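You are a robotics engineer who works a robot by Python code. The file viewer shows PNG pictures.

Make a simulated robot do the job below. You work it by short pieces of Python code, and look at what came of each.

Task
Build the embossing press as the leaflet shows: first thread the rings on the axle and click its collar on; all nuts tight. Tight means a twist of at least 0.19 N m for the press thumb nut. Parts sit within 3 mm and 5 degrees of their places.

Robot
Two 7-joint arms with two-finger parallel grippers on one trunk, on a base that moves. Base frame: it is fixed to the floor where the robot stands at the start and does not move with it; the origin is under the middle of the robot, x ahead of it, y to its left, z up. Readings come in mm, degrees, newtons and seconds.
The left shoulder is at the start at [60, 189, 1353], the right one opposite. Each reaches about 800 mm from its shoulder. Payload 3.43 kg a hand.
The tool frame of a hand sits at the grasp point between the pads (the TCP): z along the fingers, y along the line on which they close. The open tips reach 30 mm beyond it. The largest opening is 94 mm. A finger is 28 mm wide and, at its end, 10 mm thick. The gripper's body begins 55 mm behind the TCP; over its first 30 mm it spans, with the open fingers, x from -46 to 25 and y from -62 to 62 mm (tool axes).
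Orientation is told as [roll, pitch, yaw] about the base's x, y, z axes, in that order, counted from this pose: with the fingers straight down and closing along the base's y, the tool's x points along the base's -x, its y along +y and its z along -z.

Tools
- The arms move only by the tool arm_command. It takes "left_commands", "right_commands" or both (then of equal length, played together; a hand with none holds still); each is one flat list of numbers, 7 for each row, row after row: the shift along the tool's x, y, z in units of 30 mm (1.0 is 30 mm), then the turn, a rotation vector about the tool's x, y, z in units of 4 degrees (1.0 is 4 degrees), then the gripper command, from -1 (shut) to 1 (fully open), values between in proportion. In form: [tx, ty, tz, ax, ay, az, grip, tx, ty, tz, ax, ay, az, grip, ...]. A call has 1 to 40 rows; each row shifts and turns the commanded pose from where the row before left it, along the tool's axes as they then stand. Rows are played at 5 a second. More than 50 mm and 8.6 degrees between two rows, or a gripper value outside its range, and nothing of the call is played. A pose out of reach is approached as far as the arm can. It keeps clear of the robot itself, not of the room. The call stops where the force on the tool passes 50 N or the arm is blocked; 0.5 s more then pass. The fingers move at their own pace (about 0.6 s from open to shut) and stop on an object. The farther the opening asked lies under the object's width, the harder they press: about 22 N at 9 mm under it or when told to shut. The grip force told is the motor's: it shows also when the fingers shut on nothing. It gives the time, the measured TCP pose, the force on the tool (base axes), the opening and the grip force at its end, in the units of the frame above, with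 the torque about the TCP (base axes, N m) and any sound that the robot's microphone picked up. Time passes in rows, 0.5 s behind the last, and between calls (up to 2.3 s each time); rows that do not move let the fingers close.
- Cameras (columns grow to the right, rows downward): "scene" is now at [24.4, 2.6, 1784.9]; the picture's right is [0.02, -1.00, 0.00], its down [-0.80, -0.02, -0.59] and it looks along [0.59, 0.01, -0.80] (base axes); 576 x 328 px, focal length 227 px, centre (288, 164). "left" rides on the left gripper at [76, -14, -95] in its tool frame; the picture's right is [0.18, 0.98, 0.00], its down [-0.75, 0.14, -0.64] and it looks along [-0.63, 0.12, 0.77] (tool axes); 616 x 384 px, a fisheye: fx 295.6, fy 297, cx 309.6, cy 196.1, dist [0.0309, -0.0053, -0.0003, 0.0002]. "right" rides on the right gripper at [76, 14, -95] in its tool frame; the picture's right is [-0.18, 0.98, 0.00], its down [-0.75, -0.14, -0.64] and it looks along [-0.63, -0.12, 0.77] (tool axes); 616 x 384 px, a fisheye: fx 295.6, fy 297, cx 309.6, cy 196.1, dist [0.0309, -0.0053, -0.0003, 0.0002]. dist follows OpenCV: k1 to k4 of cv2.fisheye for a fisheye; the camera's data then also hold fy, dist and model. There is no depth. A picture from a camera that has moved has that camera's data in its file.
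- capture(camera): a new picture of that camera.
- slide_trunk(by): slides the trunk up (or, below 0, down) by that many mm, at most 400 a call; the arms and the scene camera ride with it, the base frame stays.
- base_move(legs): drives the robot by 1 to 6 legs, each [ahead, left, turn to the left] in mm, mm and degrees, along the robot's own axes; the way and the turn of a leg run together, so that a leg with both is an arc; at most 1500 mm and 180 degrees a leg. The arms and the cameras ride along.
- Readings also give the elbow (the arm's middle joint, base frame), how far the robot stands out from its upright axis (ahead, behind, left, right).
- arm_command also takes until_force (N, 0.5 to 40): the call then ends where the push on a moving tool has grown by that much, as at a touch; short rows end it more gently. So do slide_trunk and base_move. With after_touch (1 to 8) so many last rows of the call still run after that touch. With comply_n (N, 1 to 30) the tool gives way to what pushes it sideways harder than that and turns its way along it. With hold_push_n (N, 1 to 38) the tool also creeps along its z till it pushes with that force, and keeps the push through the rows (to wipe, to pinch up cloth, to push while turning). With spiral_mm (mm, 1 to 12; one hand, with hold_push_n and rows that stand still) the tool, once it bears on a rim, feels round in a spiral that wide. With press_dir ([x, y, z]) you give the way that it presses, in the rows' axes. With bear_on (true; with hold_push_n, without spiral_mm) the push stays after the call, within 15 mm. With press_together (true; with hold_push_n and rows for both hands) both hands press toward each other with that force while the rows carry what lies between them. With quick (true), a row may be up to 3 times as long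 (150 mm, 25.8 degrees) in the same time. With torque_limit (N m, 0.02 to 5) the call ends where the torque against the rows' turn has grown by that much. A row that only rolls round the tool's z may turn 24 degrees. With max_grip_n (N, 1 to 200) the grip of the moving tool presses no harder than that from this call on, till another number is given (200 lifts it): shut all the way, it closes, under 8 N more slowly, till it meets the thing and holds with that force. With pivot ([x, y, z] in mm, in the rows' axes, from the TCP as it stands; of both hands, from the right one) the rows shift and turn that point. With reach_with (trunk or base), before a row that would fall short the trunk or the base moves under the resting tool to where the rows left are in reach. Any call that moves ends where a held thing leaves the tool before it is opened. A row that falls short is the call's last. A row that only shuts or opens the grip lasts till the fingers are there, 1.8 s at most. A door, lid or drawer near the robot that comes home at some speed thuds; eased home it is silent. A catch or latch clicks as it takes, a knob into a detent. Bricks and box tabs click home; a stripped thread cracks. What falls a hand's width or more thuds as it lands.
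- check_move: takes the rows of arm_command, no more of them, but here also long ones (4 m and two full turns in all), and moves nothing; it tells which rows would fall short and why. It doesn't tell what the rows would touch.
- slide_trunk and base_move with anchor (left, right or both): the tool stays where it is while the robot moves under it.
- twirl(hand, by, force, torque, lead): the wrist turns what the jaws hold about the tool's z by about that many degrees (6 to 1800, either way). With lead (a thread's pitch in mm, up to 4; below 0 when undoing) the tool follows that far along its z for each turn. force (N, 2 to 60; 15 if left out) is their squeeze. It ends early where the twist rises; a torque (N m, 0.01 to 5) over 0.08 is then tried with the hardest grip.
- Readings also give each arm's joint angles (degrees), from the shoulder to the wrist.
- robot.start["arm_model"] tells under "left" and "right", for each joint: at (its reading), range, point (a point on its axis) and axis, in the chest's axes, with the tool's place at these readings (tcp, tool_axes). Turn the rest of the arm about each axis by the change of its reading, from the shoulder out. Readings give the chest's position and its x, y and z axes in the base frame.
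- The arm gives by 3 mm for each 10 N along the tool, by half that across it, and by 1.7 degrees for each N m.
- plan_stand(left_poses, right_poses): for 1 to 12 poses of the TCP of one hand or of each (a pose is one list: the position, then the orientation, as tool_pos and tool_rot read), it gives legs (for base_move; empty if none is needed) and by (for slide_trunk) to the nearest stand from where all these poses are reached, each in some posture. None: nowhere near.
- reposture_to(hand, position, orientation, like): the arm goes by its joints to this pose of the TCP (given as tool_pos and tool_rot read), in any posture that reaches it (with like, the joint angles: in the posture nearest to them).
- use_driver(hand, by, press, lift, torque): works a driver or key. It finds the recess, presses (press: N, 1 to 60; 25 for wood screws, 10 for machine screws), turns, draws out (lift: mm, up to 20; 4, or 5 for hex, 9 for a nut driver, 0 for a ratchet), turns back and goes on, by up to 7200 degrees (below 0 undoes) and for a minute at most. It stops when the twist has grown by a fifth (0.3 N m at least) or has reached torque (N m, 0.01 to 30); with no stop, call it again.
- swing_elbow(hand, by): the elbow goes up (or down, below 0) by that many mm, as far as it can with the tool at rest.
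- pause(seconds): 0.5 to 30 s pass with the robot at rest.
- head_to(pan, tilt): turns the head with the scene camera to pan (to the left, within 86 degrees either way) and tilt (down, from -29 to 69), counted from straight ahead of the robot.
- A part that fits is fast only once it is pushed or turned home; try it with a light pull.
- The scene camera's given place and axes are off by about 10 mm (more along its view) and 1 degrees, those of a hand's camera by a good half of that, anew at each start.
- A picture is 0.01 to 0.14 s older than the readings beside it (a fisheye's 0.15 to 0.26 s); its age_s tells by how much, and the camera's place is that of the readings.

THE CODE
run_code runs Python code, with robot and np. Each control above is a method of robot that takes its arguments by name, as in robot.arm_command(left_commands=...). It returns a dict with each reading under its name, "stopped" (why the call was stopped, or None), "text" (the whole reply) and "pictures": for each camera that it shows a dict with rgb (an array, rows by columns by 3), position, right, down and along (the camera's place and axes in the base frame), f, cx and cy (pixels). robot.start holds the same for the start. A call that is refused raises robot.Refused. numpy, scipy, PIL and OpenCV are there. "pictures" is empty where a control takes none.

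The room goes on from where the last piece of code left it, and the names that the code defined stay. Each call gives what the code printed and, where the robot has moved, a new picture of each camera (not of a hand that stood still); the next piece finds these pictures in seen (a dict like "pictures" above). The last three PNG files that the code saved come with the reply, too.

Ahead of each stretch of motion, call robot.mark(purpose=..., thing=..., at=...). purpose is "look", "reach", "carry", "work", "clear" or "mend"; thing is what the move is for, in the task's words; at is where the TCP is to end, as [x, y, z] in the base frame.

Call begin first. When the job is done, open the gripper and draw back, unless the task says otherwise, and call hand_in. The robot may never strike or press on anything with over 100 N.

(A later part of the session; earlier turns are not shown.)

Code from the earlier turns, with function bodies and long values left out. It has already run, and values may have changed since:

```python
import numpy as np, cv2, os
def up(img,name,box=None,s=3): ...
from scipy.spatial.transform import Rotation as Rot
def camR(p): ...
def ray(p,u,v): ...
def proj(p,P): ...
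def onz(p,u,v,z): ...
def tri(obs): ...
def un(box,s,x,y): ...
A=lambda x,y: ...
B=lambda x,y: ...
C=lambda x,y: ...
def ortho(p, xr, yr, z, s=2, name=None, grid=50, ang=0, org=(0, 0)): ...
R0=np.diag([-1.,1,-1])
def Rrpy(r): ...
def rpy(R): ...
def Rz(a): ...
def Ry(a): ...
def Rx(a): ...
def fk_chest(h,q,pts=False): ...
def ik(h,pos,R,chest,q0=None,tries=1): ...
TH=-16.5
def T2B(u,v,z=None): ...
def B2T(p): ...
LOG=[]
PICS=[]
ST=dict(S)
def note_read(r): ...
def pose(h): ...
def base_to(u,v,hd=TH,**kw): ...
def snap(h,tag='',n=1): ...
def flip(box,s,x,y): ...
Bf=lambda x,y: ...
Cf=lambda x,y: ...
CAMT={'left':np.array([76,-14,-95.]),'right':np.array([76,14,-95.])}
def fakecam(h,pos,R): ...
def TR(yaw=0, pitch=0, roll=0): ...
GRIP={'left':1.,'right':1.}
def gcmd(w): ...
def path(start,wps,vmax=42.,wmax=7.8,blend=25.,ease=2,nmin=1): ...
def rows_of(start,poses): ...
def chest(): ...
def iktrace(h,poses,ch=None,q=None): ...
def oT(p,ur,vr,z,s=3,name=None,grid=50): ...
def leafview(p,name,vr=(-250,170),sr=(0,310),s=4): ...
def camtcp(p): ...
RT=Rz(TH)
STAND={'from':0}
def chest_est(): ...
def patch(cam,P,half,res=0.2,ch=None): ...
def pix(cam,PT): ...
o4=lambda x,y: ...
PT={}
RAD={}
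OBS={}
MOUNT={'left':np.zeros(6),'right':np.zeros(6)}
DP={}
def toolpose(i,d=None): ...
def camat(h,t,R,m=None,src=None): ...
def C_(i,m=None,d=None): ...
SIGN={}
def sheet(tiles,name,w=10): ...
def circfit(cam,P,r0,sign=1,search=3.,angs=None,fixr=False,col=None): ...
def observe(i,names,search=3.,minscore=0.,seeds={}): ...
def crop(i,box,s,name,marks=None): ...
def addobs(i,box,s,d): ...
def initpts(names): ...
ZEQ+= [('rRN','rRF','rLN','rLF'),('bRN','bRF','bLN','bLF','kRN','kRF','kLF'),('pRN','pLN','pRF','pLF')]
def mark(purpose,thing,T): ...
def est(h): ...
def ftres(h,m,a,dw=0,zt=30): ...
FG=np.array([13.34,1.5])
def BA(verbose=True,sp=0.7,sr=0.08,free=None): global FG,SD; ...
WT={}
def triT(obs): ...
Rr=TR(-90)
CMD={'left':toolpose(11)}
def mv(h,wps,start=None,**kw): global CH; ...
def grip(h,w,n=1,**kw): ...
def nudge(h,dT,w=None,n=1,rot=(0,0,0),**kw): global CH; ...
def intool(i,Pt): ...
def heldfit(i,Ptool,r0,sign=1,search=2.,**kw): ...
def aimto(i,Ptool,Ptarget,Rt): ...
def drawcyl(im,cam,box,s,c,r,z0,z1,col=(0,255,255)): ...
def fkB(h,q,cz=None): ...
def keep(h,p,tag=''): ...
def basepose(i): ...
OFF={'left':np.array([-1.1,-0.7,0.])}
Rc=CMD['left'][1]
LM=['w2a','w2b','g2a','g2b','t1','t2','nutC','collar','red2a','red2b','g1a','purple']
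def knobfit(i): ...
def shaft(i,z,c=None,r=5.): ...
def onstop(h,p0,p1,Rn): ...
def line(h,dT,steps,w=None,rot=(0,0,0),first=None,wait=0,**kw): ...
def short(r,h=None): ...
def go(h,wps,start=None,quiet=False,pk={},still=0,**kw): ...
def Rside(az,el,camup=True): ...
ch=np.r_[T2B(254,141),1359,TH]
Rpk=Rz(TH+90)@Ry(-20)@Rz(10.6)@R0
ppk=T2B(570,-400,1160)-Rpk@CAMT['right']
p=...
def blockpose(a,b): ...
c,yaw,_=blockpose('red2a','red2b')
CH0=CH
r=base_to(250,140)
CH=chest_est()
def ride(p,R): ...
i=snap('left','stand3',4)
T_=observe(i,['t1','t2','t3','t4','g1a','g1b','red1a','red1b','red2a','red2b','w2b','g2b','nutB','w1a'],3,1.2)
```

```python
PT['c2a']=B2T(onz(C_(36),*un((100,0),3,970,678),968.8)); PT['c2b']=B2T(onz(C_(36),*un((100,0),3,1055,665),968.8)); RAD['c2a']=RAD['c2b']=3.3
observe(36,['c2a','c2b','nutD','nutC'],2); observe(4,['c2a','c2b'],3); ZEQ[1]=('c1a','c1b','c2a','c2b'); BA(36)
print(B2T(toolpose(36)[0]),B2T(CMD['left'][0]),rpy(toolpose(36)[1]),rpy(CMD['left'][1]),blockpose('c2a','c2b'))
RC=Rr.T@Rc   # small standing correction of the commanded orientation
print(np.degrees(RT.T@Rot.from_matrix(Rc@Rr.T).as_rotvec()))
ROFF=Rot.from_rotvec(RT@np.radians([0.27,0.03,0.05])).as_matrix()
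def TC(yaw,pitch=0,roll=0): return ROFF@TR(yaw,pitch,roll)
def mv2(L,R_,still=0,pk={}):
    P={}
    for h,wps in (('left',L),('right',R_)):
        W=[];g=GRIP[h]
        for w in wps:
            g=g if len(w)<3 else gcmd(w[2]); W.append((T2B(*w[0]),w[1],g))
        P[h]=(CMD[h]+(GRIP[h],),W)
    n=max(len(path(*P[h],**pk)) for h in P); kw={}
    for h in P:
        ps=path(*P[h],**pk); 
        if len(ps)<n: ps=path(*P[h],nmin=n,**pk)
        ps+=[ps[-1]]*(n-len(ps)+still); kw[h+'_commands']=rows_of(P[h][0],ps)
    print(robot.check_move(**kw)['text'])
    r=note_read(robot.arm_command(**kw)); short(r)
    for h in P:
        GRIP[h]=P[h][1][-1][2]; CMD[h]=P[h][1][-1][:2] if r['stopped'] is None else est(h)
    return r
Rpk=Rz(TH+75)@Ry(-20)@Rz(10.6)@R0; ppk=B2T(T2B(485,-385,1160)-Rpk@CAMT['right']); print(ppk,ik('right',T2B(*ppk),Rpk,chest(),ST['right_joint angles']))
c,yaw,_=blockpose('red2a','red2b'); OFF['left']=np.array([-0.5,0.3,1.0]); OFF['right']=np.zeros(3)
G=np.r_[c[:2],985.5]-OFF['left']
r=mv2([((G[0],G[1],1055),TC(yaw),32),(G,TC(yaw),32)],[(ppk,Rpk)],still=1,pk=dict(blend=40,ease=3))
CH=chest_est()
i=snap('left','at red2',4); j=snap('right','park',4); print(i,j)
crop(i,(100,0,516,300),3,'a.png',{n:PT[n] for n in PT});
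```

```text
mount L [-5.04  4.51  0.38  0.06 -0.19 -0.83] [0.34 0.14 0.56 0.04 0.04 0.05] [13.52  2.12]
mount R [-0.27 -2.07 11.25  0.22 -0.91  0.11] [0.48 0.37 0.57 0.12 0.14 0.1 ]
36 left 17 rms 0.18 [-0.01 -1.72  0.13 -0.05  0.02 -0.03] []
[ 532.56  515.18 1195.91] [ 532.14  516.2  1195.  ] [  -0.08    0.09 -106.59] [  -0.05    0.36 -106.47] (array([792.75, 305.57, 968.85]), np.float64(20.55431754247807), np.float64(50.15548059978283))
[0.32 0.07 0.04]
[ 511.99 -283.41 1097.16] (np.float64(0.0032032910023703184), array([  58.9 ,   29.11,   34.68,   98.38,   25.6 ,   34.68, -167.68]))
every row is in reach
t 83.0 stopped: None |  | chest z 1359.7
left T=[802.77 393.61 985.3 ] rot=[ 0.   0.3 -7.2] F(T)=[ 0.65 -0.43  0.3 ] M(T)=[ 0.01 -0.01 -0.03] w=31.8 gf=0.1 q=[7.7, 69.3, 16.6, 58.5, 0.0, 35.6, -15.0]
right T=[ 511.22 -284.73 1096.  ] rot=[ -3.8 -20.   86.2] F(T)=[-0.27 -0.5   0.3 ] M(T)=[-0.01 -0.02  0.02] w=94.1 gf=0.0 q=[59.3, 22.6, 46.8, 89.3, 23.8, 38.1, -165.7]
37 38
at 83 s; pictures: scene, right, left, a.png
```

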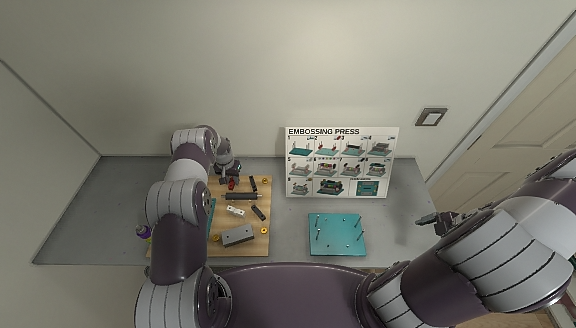

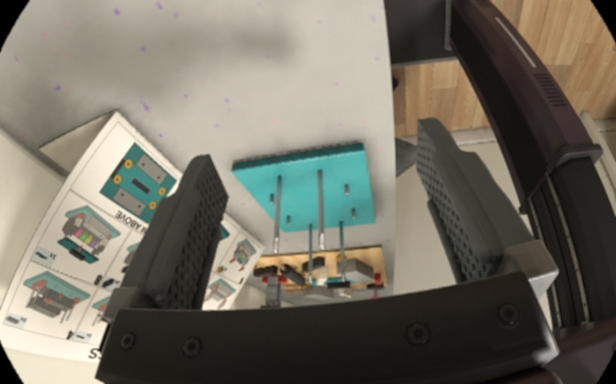

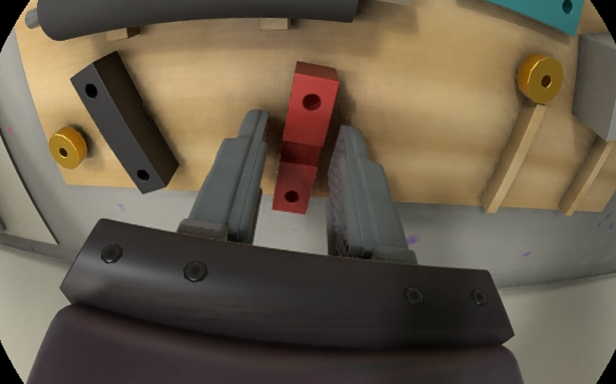

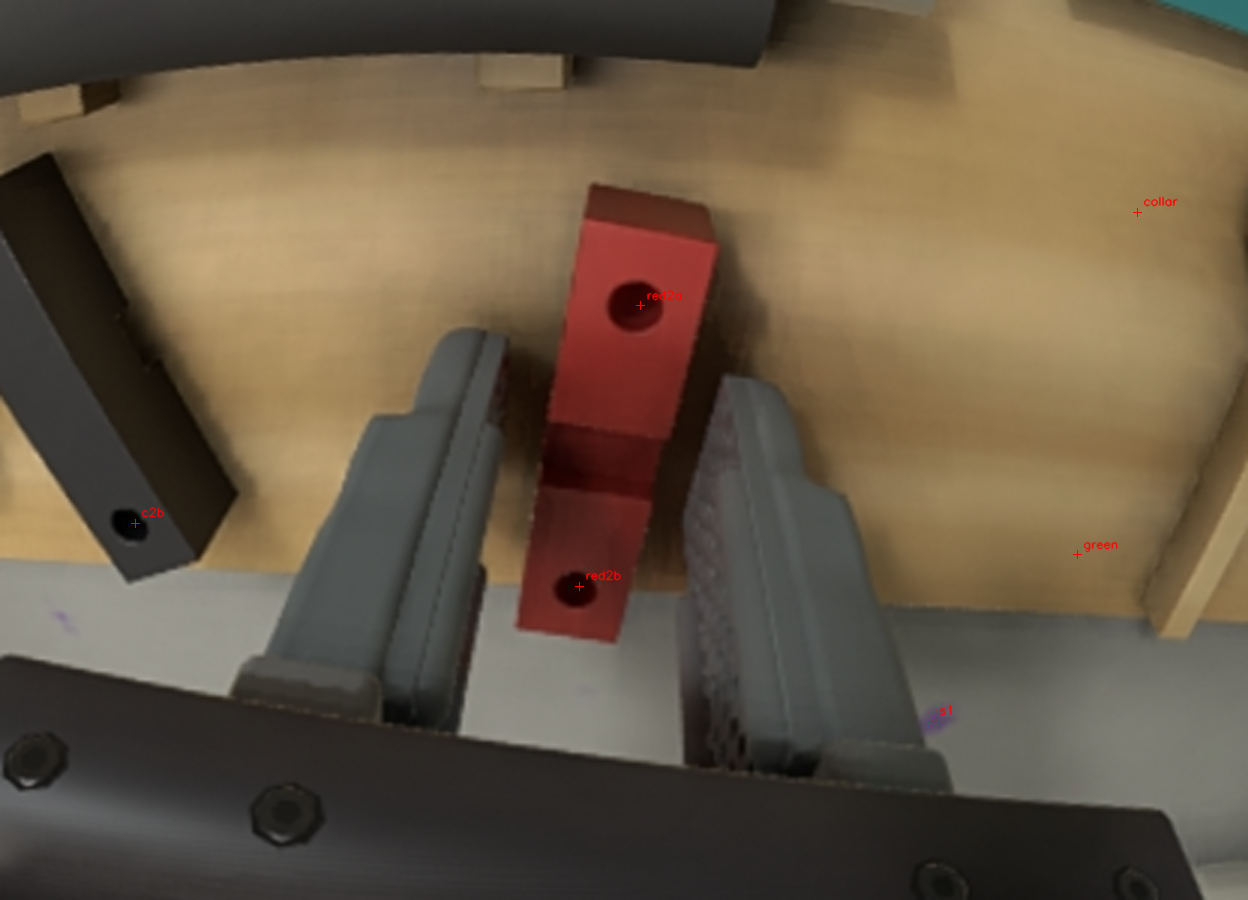

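```python
lm=['c2a','c2b','nutC','nutD','t1']
observe(37,lm+['red2a','red2b'],2,0.8); BA(37); print(B2T(toolpose(37)[0]),B2T(toolpose(37)[0])-B2T(CMD['left'][0]),intool(37,PT['red2a']),intool(37,PT['red2b']))
r=grip('left',0,3)
i=snap('left','hold red2',4); observe(i,lm,2,0.8); BA(i)
def holes(i,names,z=None,r0=3.4):
    out=[]
    for n in names:
        P=PT[n].copy(); Q,r_,s=circfit(C_(i),P,r0,1,2.5); out.append(intool(i,Q)); print(n,out[-1],round(r_,2),round(s,2))
    print('spacing',np.linalg.norm(out[0]-out[-1])); return np.array(out)
HH=holes(i,['red2a','red2b']); print(B2T(toolpose(i)[0]),rpy(toolpose(i)[1]))
crop(i,(230,40,380,230),5,'a.png')
crop(38,(225,130,395,300),7,'b.png',{n:PT[n] for n in PT if n[0] in 'rbpk' and len(n)==3});
```

```text
mount L [-5.1   4.53  0.49  0.06 -0.19 -0.83] [0.31 0.13 0.51 0.03 0.04 0.05] [13.51  2.07]
mount R [-0.31 -2.07 11.31  0.23 -0.91  0.12] [0.46 0.37 0.55 0.12 0.14 0.1 ]
37 left 7 rms 0.23 [-0.22  0.59 -0.66 -0.01  0.01  0.07] []
[802.07 394.3  985.53] [ 0.79 -0.04  1.03] [26.33  0.07 18.09] [-23.8    0.11  17.86]
t 83.9 stopped: None |  | chest z 1359.7
left T=[802.85 394.05 985.4 ] rot=[ 0.   0.3 -7.2] F(T)=[ 0.78 -0.18 -0.3 ] M(T)=[ 0.    0.03 -0.01] w=17.4 gf=21.9 q=[7.8, 69.4, 16.6, 58.4, 0.0, 35.7, -15.0]
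mount L [-5.09  4.52  0.49  0.06 -0.19 -0.83] [0.29 0.13 0.48 0.03 0.04 0.05] [13.51  2.07]
mount R [-0.3  -2.06 11.3   0.23 -0.92  0.12] [0.45 0.37 0.54 0.12 0.14 0.1 ]
39 left 5 rms 0.19 [-0.25  0.33 -0.33  0.02  0.    0.04] []
red2a [26.17 -0.19 18.31] 3.7 2.79
red2b [-24.25   0.08  18.03] 3.59 1.97
spacing 50.427275325072266
[801.85 394.67 985.72] [  0.01   0.21 -23.62]
at 84 s; pictures: scene, left, a.png, b.png
```

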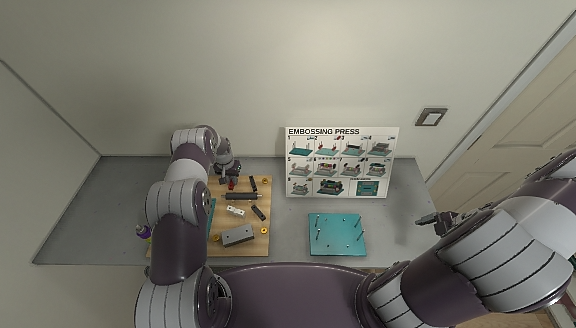

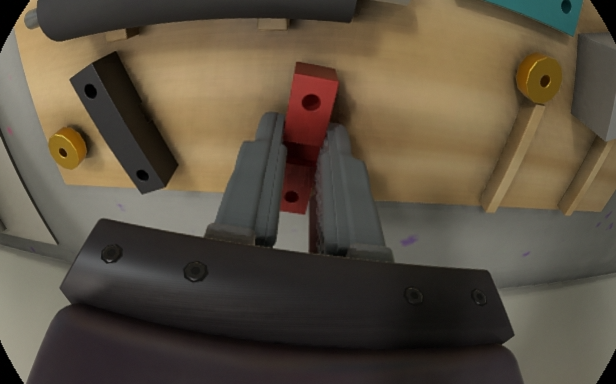

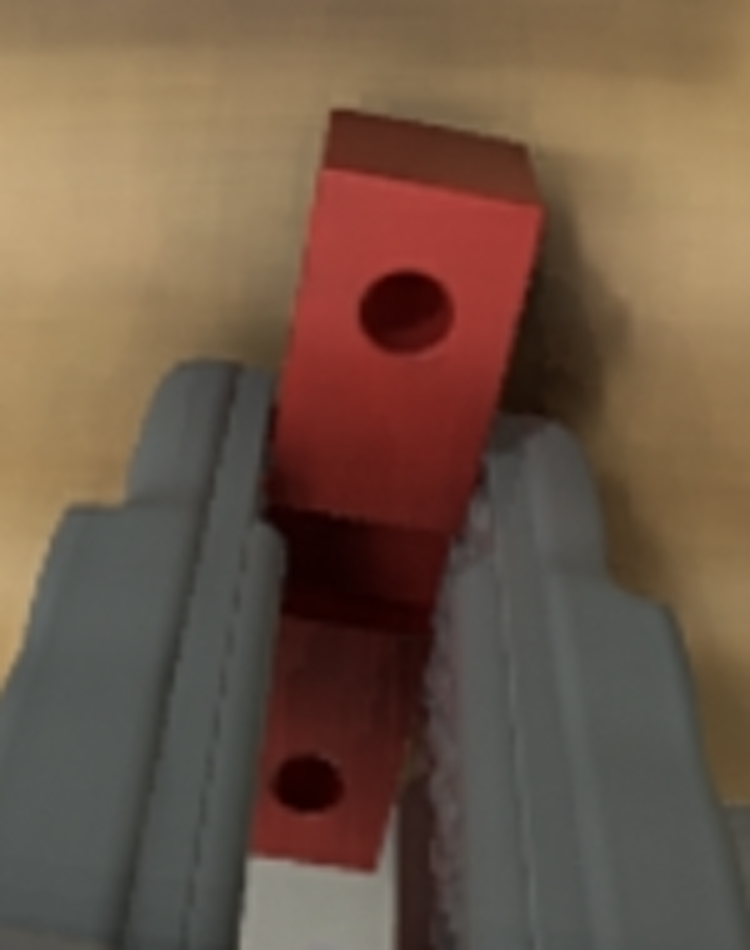

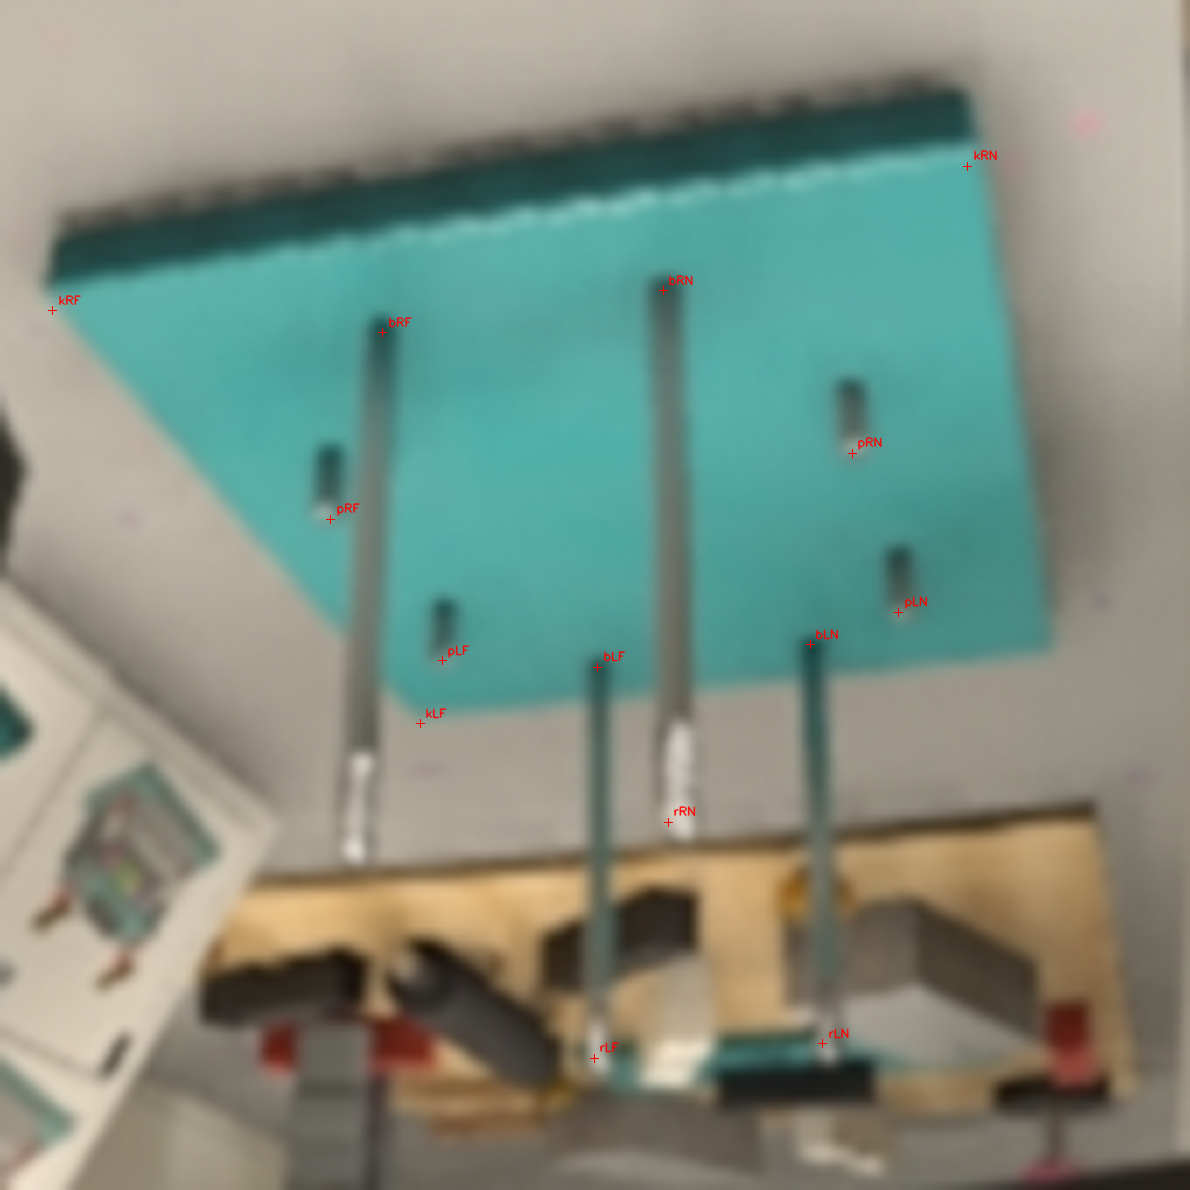

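```python
mark('carry','red block',(578.5,47.5,996))
p=B2T(CMD['left'][0])
r=mv('left',[((p[0],p[1],1065),CMD['left'][1]),((640,145,1126),TC(-1)),((603,92,1126),TC(-1))],pk=dict(blend=40,ease=3))
i=snap('left','near rods',4); print(i,heldfit(i,HH[0],3.6),heldfit(i,HH[1],3.6))
crop(i,(60,0,420,220),4.6,'a.png',{n:PT[n] for n in PT});
```

```text
rows 14
t 87.5 stopped: None |  | chest z 1358.3
left T=[ 603.72   91.33 1127.2 ] rot=[ 0.1  0.1 -1.3] F(T)=[-0.03 -0.95 -0.6 ] M(T)=[-0.02  0.03  0.03] w=17.4 gf=22.5 q=[-38.8, 27.3, 28.6, 97.8, 0.1, 26.3, 37.4]
  aim [ 603.   92. 1126.] fk [ 603.54   92.34 1127.67] rot err [-0.23  0.03 -0.32]
40 (array([26.12, -0.14, 18.31]), np.float64(3.7117063991265877), np.float64(2.050934165531273)) (array([-24.2 ,   0.03,  18.03]), np.float64(3.6075007036268505), np.float64(2.9218915542352937))
at 88 s; pictures: scene, left, a.png
```

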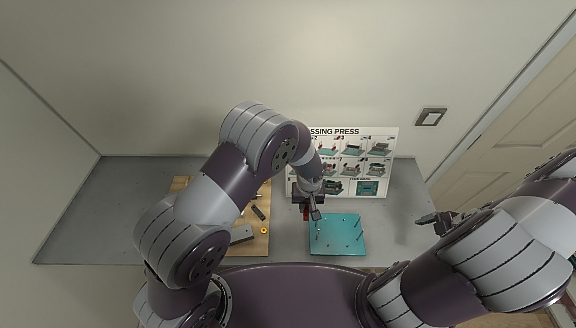

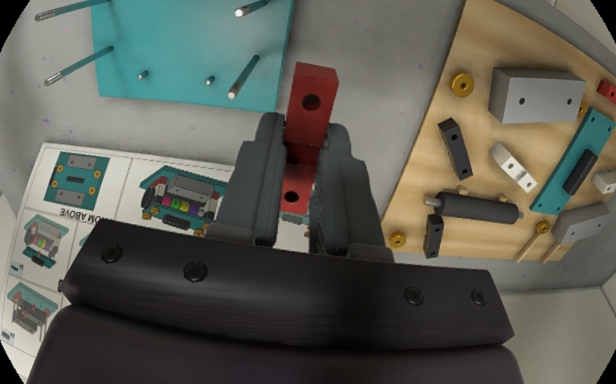

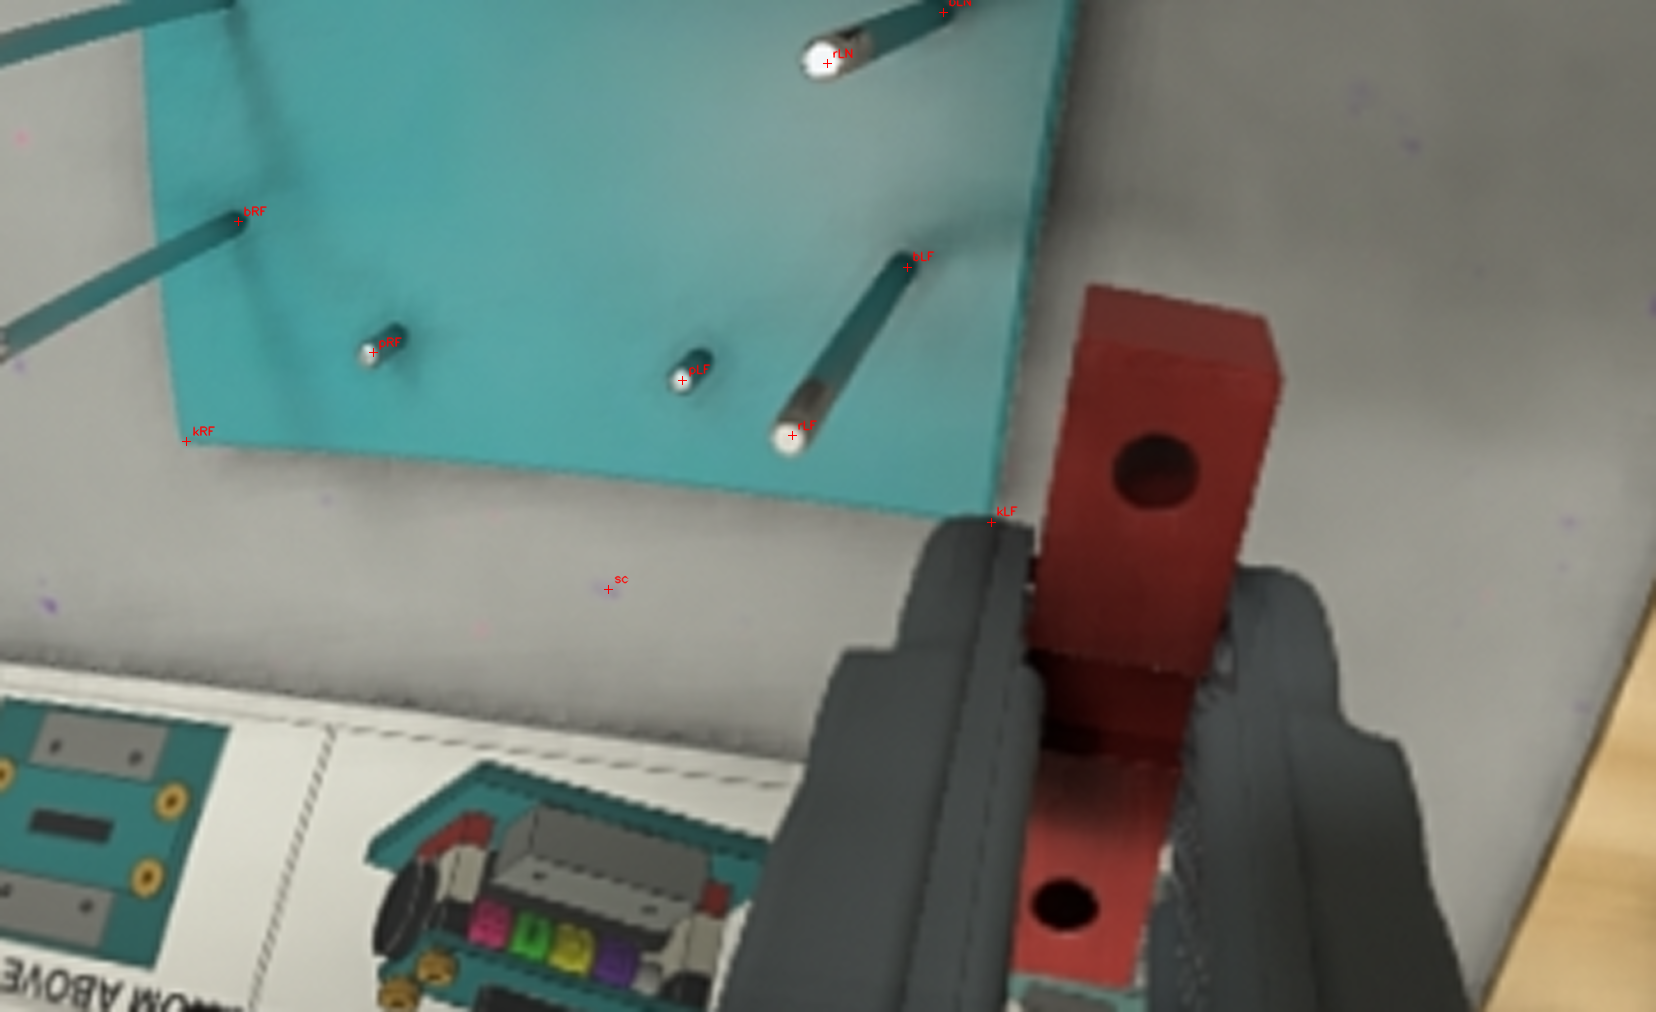

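```python
PT['rRF']=PT['bRF']+[0,0,93]
def tiles_at(i,names,half=9,s=10,w=6,name='a.png'):
    T=[];B={}
    for n in names:
        u=pix(C_(i),PT[n]); x0,y0=int(round(u[0]))-half,int(round(u[1]))-half
        im=np.pad(PICS[i]['rgb'],((20,20),(20,20),(0,0)))[y0+20:y0+20+2*half,x0+20:x0+20+2*half]
        if im.shape[:2]!=(2*half,2*half): continue
        im=np.ascontiguousarray(cv2.resize(im,None,fx=s,fy=s,interpolation=cv2.INTER_CUBIC))
        cv2.drawMarker(im,(int(round((u[0]-x0+.5)*s-.5)),int(round((u[1]-y0+.5)*s-.5))),(255,0,0),cv2.MARKER_CROSS,9,1)
        cv2.putText(im,'%d %s'%(i,n),(2,12),0,.45,(255,0,0),1,cv2.LINE_AA); k=len(T); B[n]=(x0-(k%w)*2*half,y0-(k//w)*2*half); T.append(im)
    sheet(T,name,w); return B
B40=tiles_at(40,['rLN','rLF','rRN','rRF','pLF','pRF','bLF','bRF'],10,18,4,'a.png')
B38=tiles_at(38,['rLN','rLF','rRN','rRF','pLF','pRF','pLN','pRN'],10,18,4,'b.png')
```

```text
at 88 s; pictures: a.png, b.png
```

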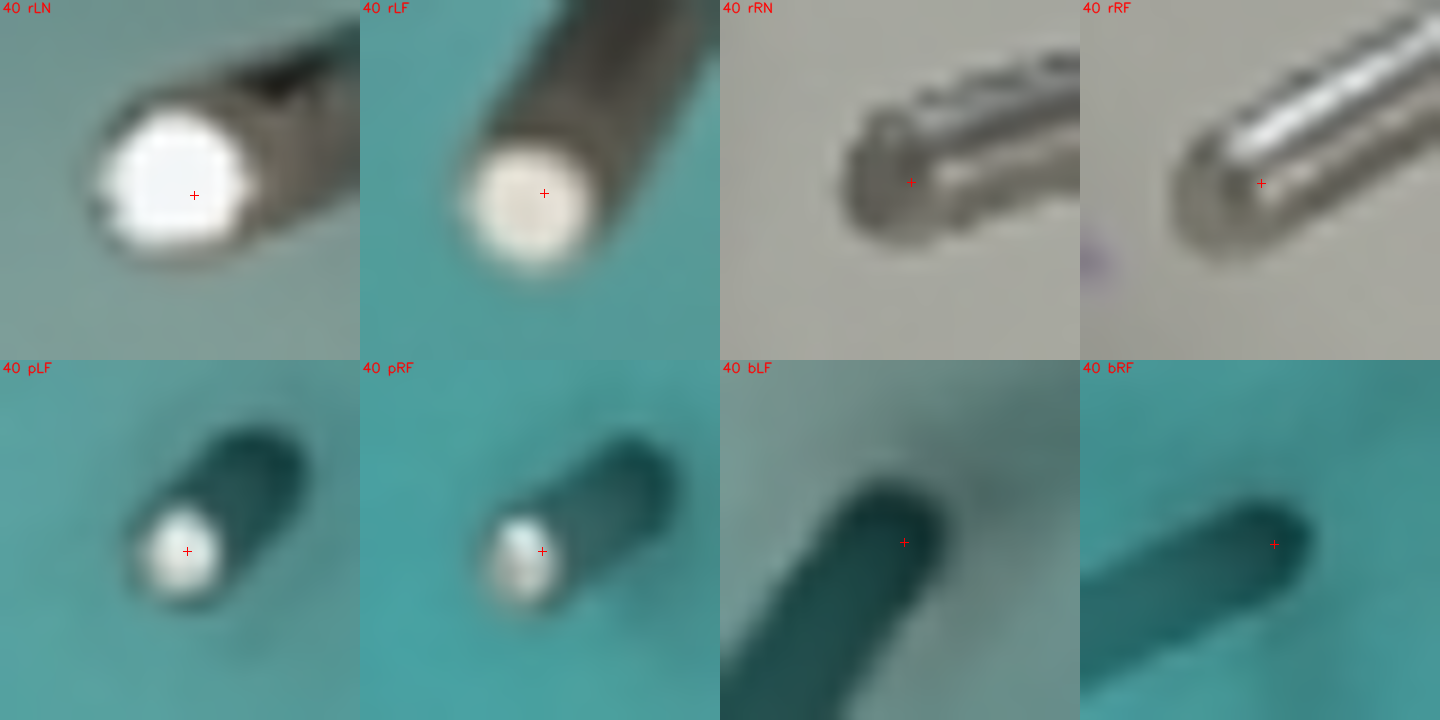

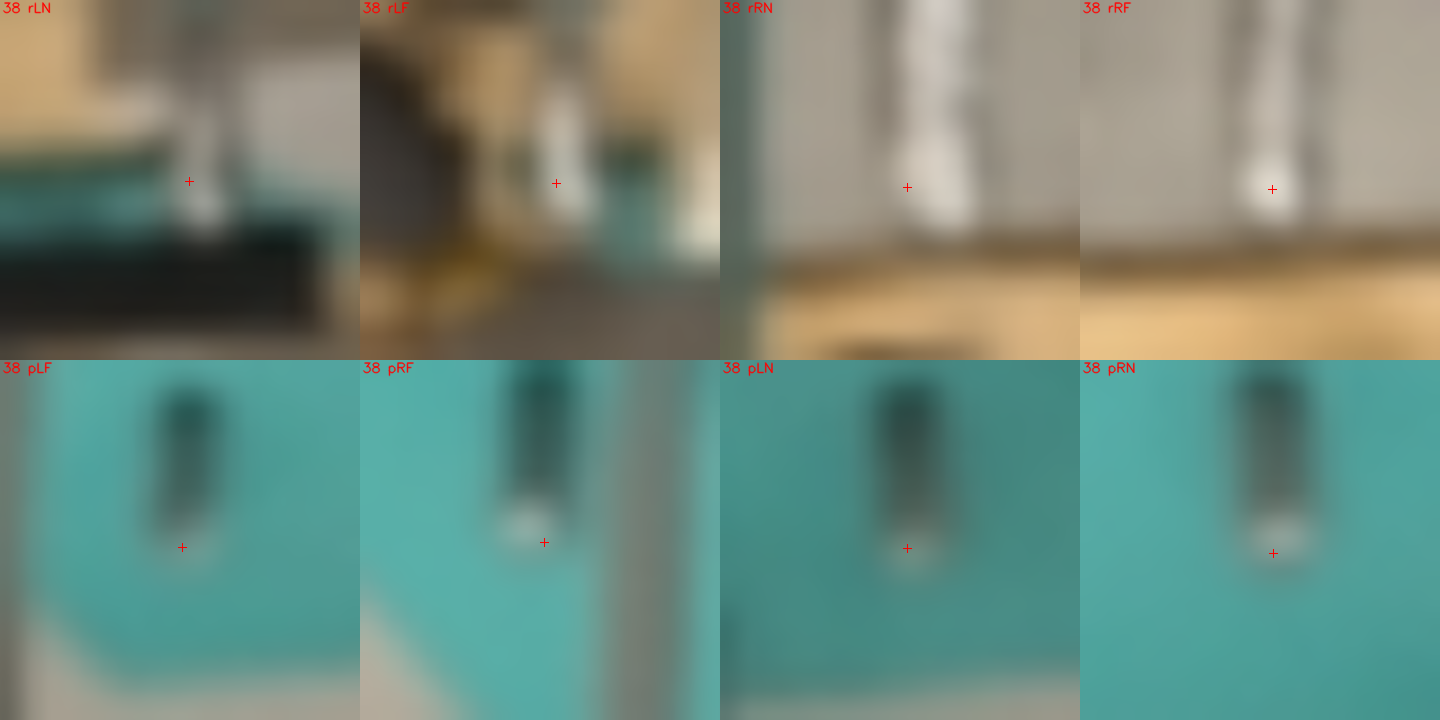

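```python
def picks(i,B,s,d):
    for n,(x,y) in d.items(): OBS[(i,n)]=np.array(un(B[n],s,x,y))
picks(40,B40,18,dict(rLN=(175,179),rLF=(530,205),rRN=(887,182),rRF=(1216,200),pLF=(180,553),pRF=(520,562),bLF=(893,530),bRF=(1264,544)))
picks(38,B38,18,dict(rLN=(203,220),rLF=(568,205),rRN=(937,215),rRF=(1272,205),pLF=(186,552),pRF=(535,535),pLN=(911,555),pRN=(1278,547)))
observe(40,['nutA','nutD','g1a','g1b','c1a','c1b','c2a','c2b','w1a','w1b','t2','t4'],2,0.8)
import inspect,re
TEMPL={'rLN':(-25,75),'rLF':(25,75),'rRN':(-25,-75),'rRF':(25,-75),'bLN':(-25,75),'bLF':(25,75),'bRN':(-25,-75),'bRF':(25,-75),'pLN':(-50,35),'pLF':(50,35),'pRN':(-50,-35),'pRF':(50,-35)}
def platefit(X=None):
    T=np.array(list(TEMPL.values()),float); X=np.array([PT[n][:2] for n in TEMPL]) if X is None else X
    c=X.mean(0); Y=X-c; a=np.arctan2((T[:,0]*Y[:,1]-T[:,1]*Y[:,0]).sum(),(T*Y).sum())
    return c,np.degrees(a),Y-T@Rz(np.degrees(a))[:2,:2].T
def BA(verbose=True,sp=0.7,sr=0.08):
    global FG,SD
    ks=list(OBS); names=sorted({n for _,n in ks})
    pics=sorted({i for i,_ in ks}); ni={n:j for j,n in enumerate(names)}; pi={i:j for j,i in enumerate(pics)}
    x0=np.r_[MOUNT['left'],MOUNT['right'],FG,np.concatenate([DP.get(i,np.zeros(6)) for i in pics]),np.concatenate([PT[n] for n in names])]
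    o=14+6*len(pics); byp={i:[n for j,n in ks if j==i] for i in pics}; X0=x0[o:].reshape(-1,3).copy()
    idx={i:np.array([ni[n] for n in byp[i]]) for i in pics}; ob={i:np.array([OBS[(i,n)] for n in byp[i]]) for i in pics}
    def wt(i,n):
        w=WT.get(n,0.3 if n.startswith('s') else 0.6 if n.startswith(('nut','b','k','a')) else 1)
        if n in TEMPL and i in(1,2,5,38): w=0.4
        return w
    W={i:np.array([wt(i,n) for n in byp[i]])[:,None]/0.25 for i in pics}
    def fp(i,m,d,X): return proj(C_(i,m,d),X@RT.T)-ob[i]
    sg=np.concatenate([(2.5 if PICS[i]['t']==0 else 1.5 if PICS[i]['t']<7 else 1.)*np.array([sp,sp,sp,sr,sr,sr]) for i in pics])
    ti=[ni[n] for n in TEMPL]
    def prior(x):
        X=x[o:].reshape(-1,3)
        return np.concatenate([x[:12]/np.array([5,5,5,.6,.6,.6]*2),ftres('left',x[:6],x[12],x[13])/0.35,ftres('right',x[6:12],x[12],x[13])/0.6,x[14:o]/sg,Z@X[:,2]/0.2,(X-X0).ravel()/100,platefit(X[ti,:2])[2].ravel()/0.05])
    Z=[]
    for g in ZEQ:
        g=[ni[n] for n in g if n in ni]
        for a in g:
            row=np.zeros(len(names)); row[g]-=1/len(g); row[a]+=1; Z.append(row)
    Z=np.array(Z); x=x0.copy(); N=len(x)
    r0=prior(x); JP=np.zeros((len(r0),N))
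    for k in range(N):
        y=x.copy(); y[k]+=1e-3; JP[:,k]=(prior(y)-r0)/1e-3
    for it in range(5):
        r0=prior(x); H=JP.T@JP; g=JP.T@r0; X=x[o:].reshape(-1,3); E={}
        for i in pics:
            mo=0 if PICS[i]['cam']=='left' else 6; do=14+6*pi[i]; m=x[mo:mo+6]; d=x[do:do+6]; Xi=X[idx[i]]
            e=fp(i,m,d,Xi); E[i]=e; w=W[i]/(1+((e*W[i])**2).sum(1,keepdims=True)/2)**.25
            n=len(Xi); J=np.zeros((2*n,12+3*n))
            for k in range(6):
                dm=np.zeros(6); dm[k]=1e-3
                J[:,k]=((fp(i,m+dm,d,Xi)-e)*w).ravel()/1e-3; J[:,6+k]=((fp(i,m,d+dm,Xi)-e)*w).ravel()/1e-3
            for k in range(3):
                dd=(fp(i,m,d,Xi+np.eye(3)[k]*1e-3)-e)*w/1e-3
                for a in range(n): J[2*a:2*a+2,12+3*a+k]=dd[a]
            col=np.r_[mo+np.arange(6),do+np.arange(6),(o+3*idx[i][:,None]+np.arange(3)).ravel()]
            H[np.ix_(col,col)]+=J.T@J; g[col]+=J.T@(e*w).ravel()
        x=x-np.linalg.solve(H,g)
    MOUNT['left'],MOUNT['right'],FG=x[:6].copy(),x[6:12].copy(),x[12:14].copy()
    for i in pics: DP[i]=x[14+6*pi[i]:20+6*pi[i]].copy()
    for n in names: PT[n]=x[o+3*ni[n]:o+3*ni[n]+3].copy()
    sd=np.sqrt(np.diag(np.linalg.inv(H))); SD={n:sd[o+3*ni[n]:o+3*ni[n]+3] for n in names}
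    if verbose is not False:
        print('mount L',MOUNT['left'],'plate',platefit()[:2],'tips z %.1f'%PT['rLN'][2])
        for i in pics:
            if verbose is True or i>=verbose:
                e=np.linalg.norm(E[i],axis=1); print(i,PICS[i]['cam'],len(e),'rms %.2f'%np.sqrt(np.mean(e**2)),DP[i],[(n,round(float(a),1)) for n,a in zip(byp[i],e) if a>0.7])
print(platefit())
BA(36); BA(36)
for n in TEMPL: print(n,PT[n],SD[n])
print(B2T(toolpose(40)[0]),rpy(toolpose(40)[1]),B2T(toolpose(40)[0])-B2T(CMD['left'][0]))
```

```text
(array([577.12, -26.9 ]), np.float64(-0.6909255595649181), array([[ 0.58, -0.67],
       [ 0.65, -0.73],
       [ 0.54, -1.21],
       [-0.06,  0.45],
       [-0.32,  0.42],
       [ 0.03,  0.25],
       [ 0.07,  0.1 ],
       [-0.06,  0.45],
       [ 0.02, -0.04],
       [-0.38, -0.24],
       [-0.19,  0.36],
       [-0.87,  0.86]]))
mount L [-5.1   4.56  0.54  0.07 -0.19 -0.82] plate (array([576.96, -27.32]), np.float64(-0.6960253509083838)) tips z 1050.8
36 left 17 rms 0.19 [ 0.02 -1.75  0.16 -0.05  0.01 -0.04] []
37 left 7 rms 0.23 [-0.24  0.46 -0.7  -0.    0.01  0.06] []
38 right 8 rms 0.44 [ 0.23 -0.06  0.07 -0.02 -0.01  0.  ] [('rLN', 0.7)]
39 left 5 rms 0.21 [-0.29  0.31 -0.42  0.02  0.    0.03] []
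40 left 20 rms 0.23 [-0.16  0.46 -0.2  -0.05 -0.02 -0.03] []
mount L [-5.1   4.56  0.54  0.07 -0.19 -0.82] plate (array([576.96, -27.32]), np.float64(-0.6960339985656394)) tips z 1050.8
36 left 17 rms 0.19 [ 0.02 -1.75  0.16 -0.05  0.01 -0.04] []
37 left 7 rms 0.23 [-0.24  0.46 -0.7  -0.    0.01  0.06] []
38 right 8 rms 0.44 [ 0.23 -0.06  0.07 -0.02 -0.01  0.  ] [('rLN', 0.7)]
39 left 5 rms 0.21 [-0.29  0.31 -0.42  0.02  0.    0.03] []
40 left 20 rms 0.23 [-0.16  0.46 -0.2  -0.05 -0.02 -0.03] []
rLN [ 552.87   47.97 1050.83] [0.39 0.4  0.61]
rLF [ 602.89   47.37 1050.84] [0.39 0.39 0.6 ]
rRN [ 551.06 -102.01 1050.78] [0.48 0.4  0.58]
rRF [ 601.05 -102.62 1050.76] [0.48 0.39 0.58]
bLN [552.88  47.98 955.5 ] [0.39 0.4  0.77]
bLF [602.87  47.38 955.49] [0.39 0.39 0.77]
bRN [ 551.05 -102.01  955.52] [0.48 0.4  0.77]
bRF [ 601.05 -102.62  955.51] [0.48 0.39 0.75]
pLN [527.39   8.29 968.54] [0.41 0.4  0.67]
pLF [627.38   7.07 968.49] [0.41 0.39 0.66]
pRN [526.54 -61.71 968.49] [0.45 0.4  0.67]
pRF [626.53 -62.92 968.46] [0.45 0.4  0.65]
[ 603.8    91.98 1126.97] [  0.03   0.03 -17.79] [ 0.8  -0.02  0.97]
at 88 s; pictures: none, as the robot has not moved
```

```python
HC=np.array([1.1,-0.05,37.5]); Rt=Rrpy([0,0.1,TH-0.85])
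tgt=(PT['rLN']+PT['rLF'])/2
d,rot=aimto(40,HC,tgt+[0,0,5],Rt); print(d,rot)
p,R=CMD['left']; Rn=Rot.from_rotvec(RT@np.radians(rot)).as_matrix()@R
r=mv('left',[(B2T(p)+d+[0.4,0,0.4],Rn)],pk=dict(ease=2,nmin=4),still=3)
i=snap('left','red2 over tips',4)
BL=['nutA','nutD','g1a','g1b','c1a','c1b','c2a','c2b','w1a','w1b','t2','t4']
T_=observe(i,BL,2.5,0.8); BA(i); sheet(T_,'c.png',12)
print(B2T(toolpose(i)[0]),B2T(toolpose(i)[0])-B2T(CMD['left'][0]),rpy(toolpose(i)[1]))
Bx=tiles_at(i,['rRN','rRF','pLF','pRF','pLN','pRN','bRN','bRF'],10,18,4,'b.png')
crop(i,(60,0,420,220),4,'a.png',{n:PT[n] for n in PT});
```

```text
[-24.76 -44.28 -33.64] [-0.03  0.07  0.44]
rows 7
t 89.0 stopped: None |  | chest z 1358.3
left T=[ 577.29   50.64 1094.8 ] rot=[ 0.2  0.2 -0.7] F(T)=[ 0.2  -0.67  0.3 ] M(T)=[-0.01 -0.01  0.01] w=17.4 gf=21.6 q=[-46.0, 33.0, 29.6, 93.8, 0.1, 23.7, 45.1]
  aim [ 578.64   47.72 1092.76] fk [ 577.48   51.64 1094.84] rot err [-0.11  0.03 -0.26]
mount L [-5.09  4.59  0.54  0.08 -0.2  -0.81] plate (array([576.89, -27.26]), np.float64(-0.7008170307066418)) tips z 1050.8
41 left 10 rms 0.14 [ 0.47 -0.38 -0.22 -0.05 -0.03 -0.07] []
[ 578.03   50.68 1094.38] [-0.61  2.96  1.62] [  0.09   0.12 -17.3 ]
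at 89 s; pictures: scene, left, c.png, b.png, a.png
```

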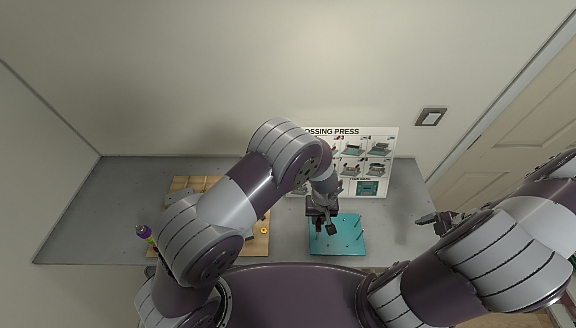

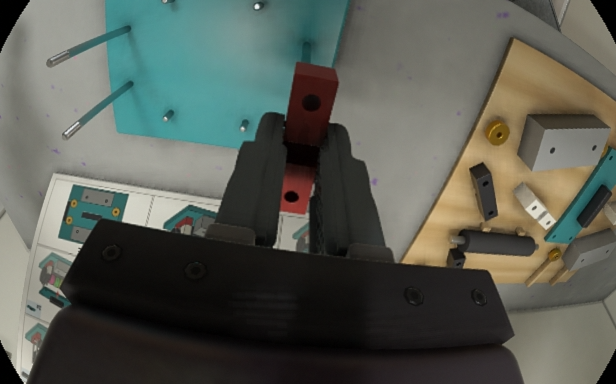

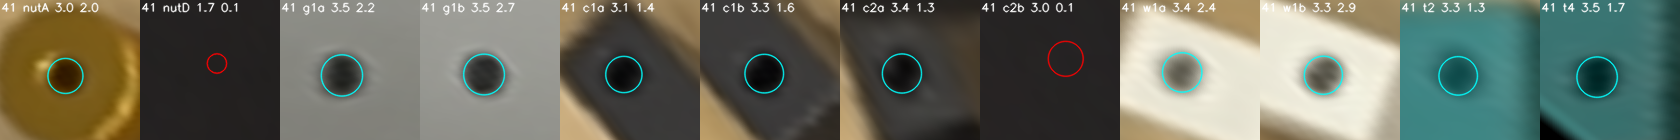

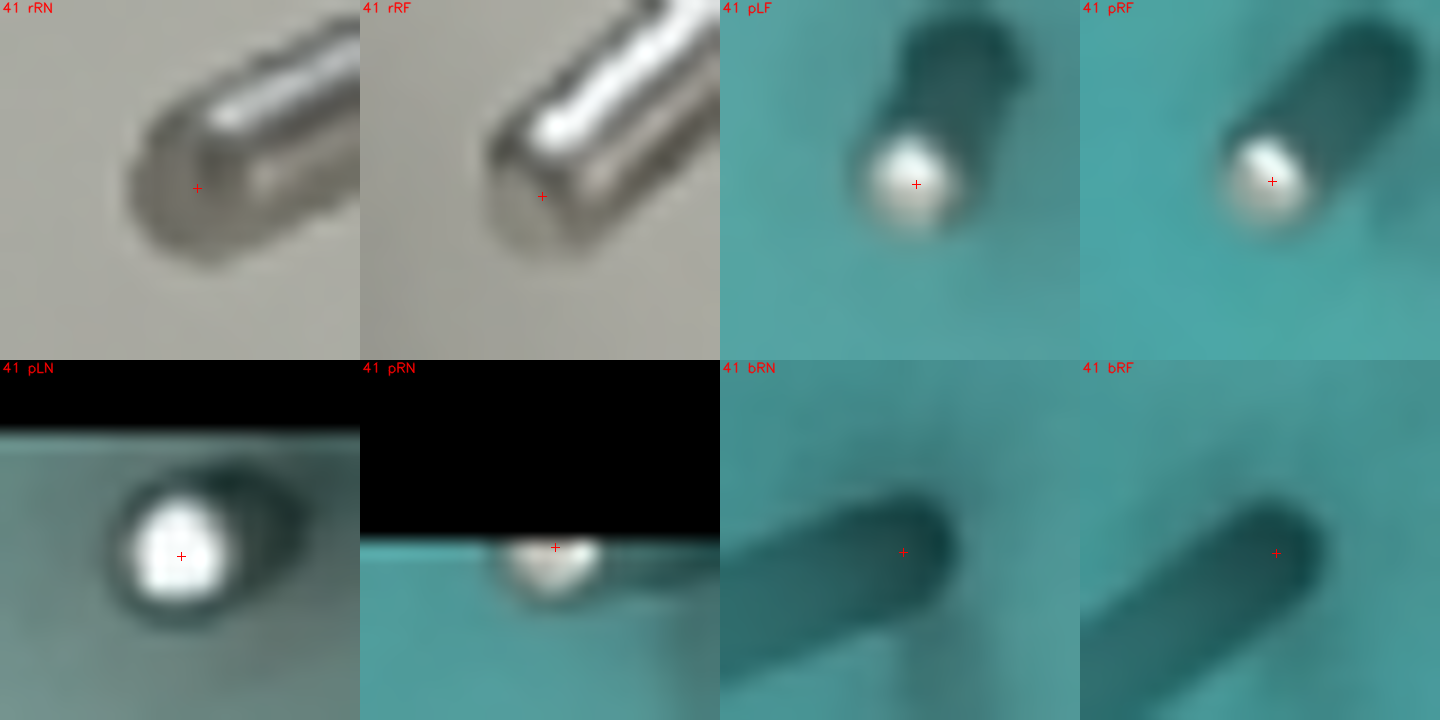

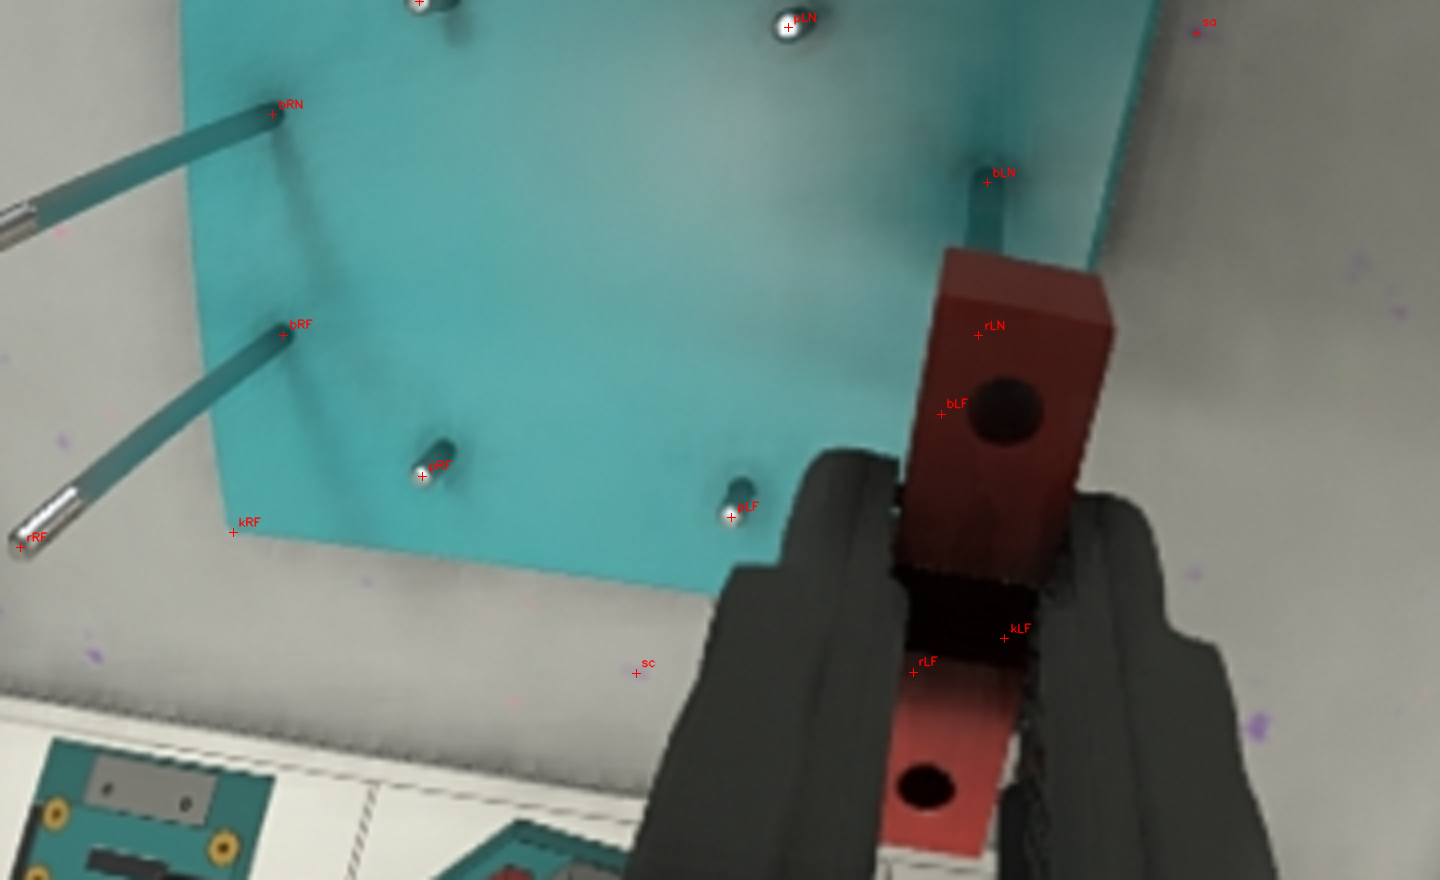

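```python
picks(41,Bx,18,dict(rRN=(180,198),rRF=(525,203),pLF=(910,187),pRF=(1268,187),pLN=(179,553),bRN=(903,549),bRF=(1273,549)))
r=note_read(robot.pause(seconds=1.0)); short(r,'left')
i=snap('left','red2 settled',4); observe(i,BL,3,0.8)
for n in ('pLF','pRF','pLN'): RAD[n]=2.1; SIGN[n]=-1
T_=observe(i,['pLF','pRF','pLN'],3,0.8); BA(41); sheet(T_,'a.png',3)
for k in (41,i): print(B2T(toolpose(k)[0]),B2T(toolpose(k)[0])-B2T(CMD['left'][0]),rpy(toolpose(k)[1]))
```

```text
t 90.0 stopped: None |  | chest z 1358.3
left T=[ 577.19   50.62 1094.9 ] rot=[ 0.2  0.2 -0.7] F(T)=[-0.17  0.58 -0.3 ] M(T)=[-0.03  0.    0.06] w=17.4 gf=22.0 q=[-46.0, 33.0, 29.5, 93.8, 0.1, 23.7, 45.1]
mount L [-5.1   4.6   0.56  0.08 -0.2  -0.8 ] plate (array([576.8 , -27.36]), np.float64(-0.731515275111254)) tips z 1050.9
41 left 17 rms 0.18 [ 0.38 -0.42 -0.58  0.01 -0.04 -0.07] []
42 left 13 rms 0.18 [ 0.47  0.07 -0.08 -0.07 -0.01 -0.01] []
[ 577.94   50.64 1094.02] [-0.71  2.92  1.26] [  0.15   0.11 -17.3 ]
[ 578.25   50.88 1094.77] [-0.39  3.16  2.  ] [  0.05   0.12 -17.23]
at 90 s; pictures: scene, a.png
```

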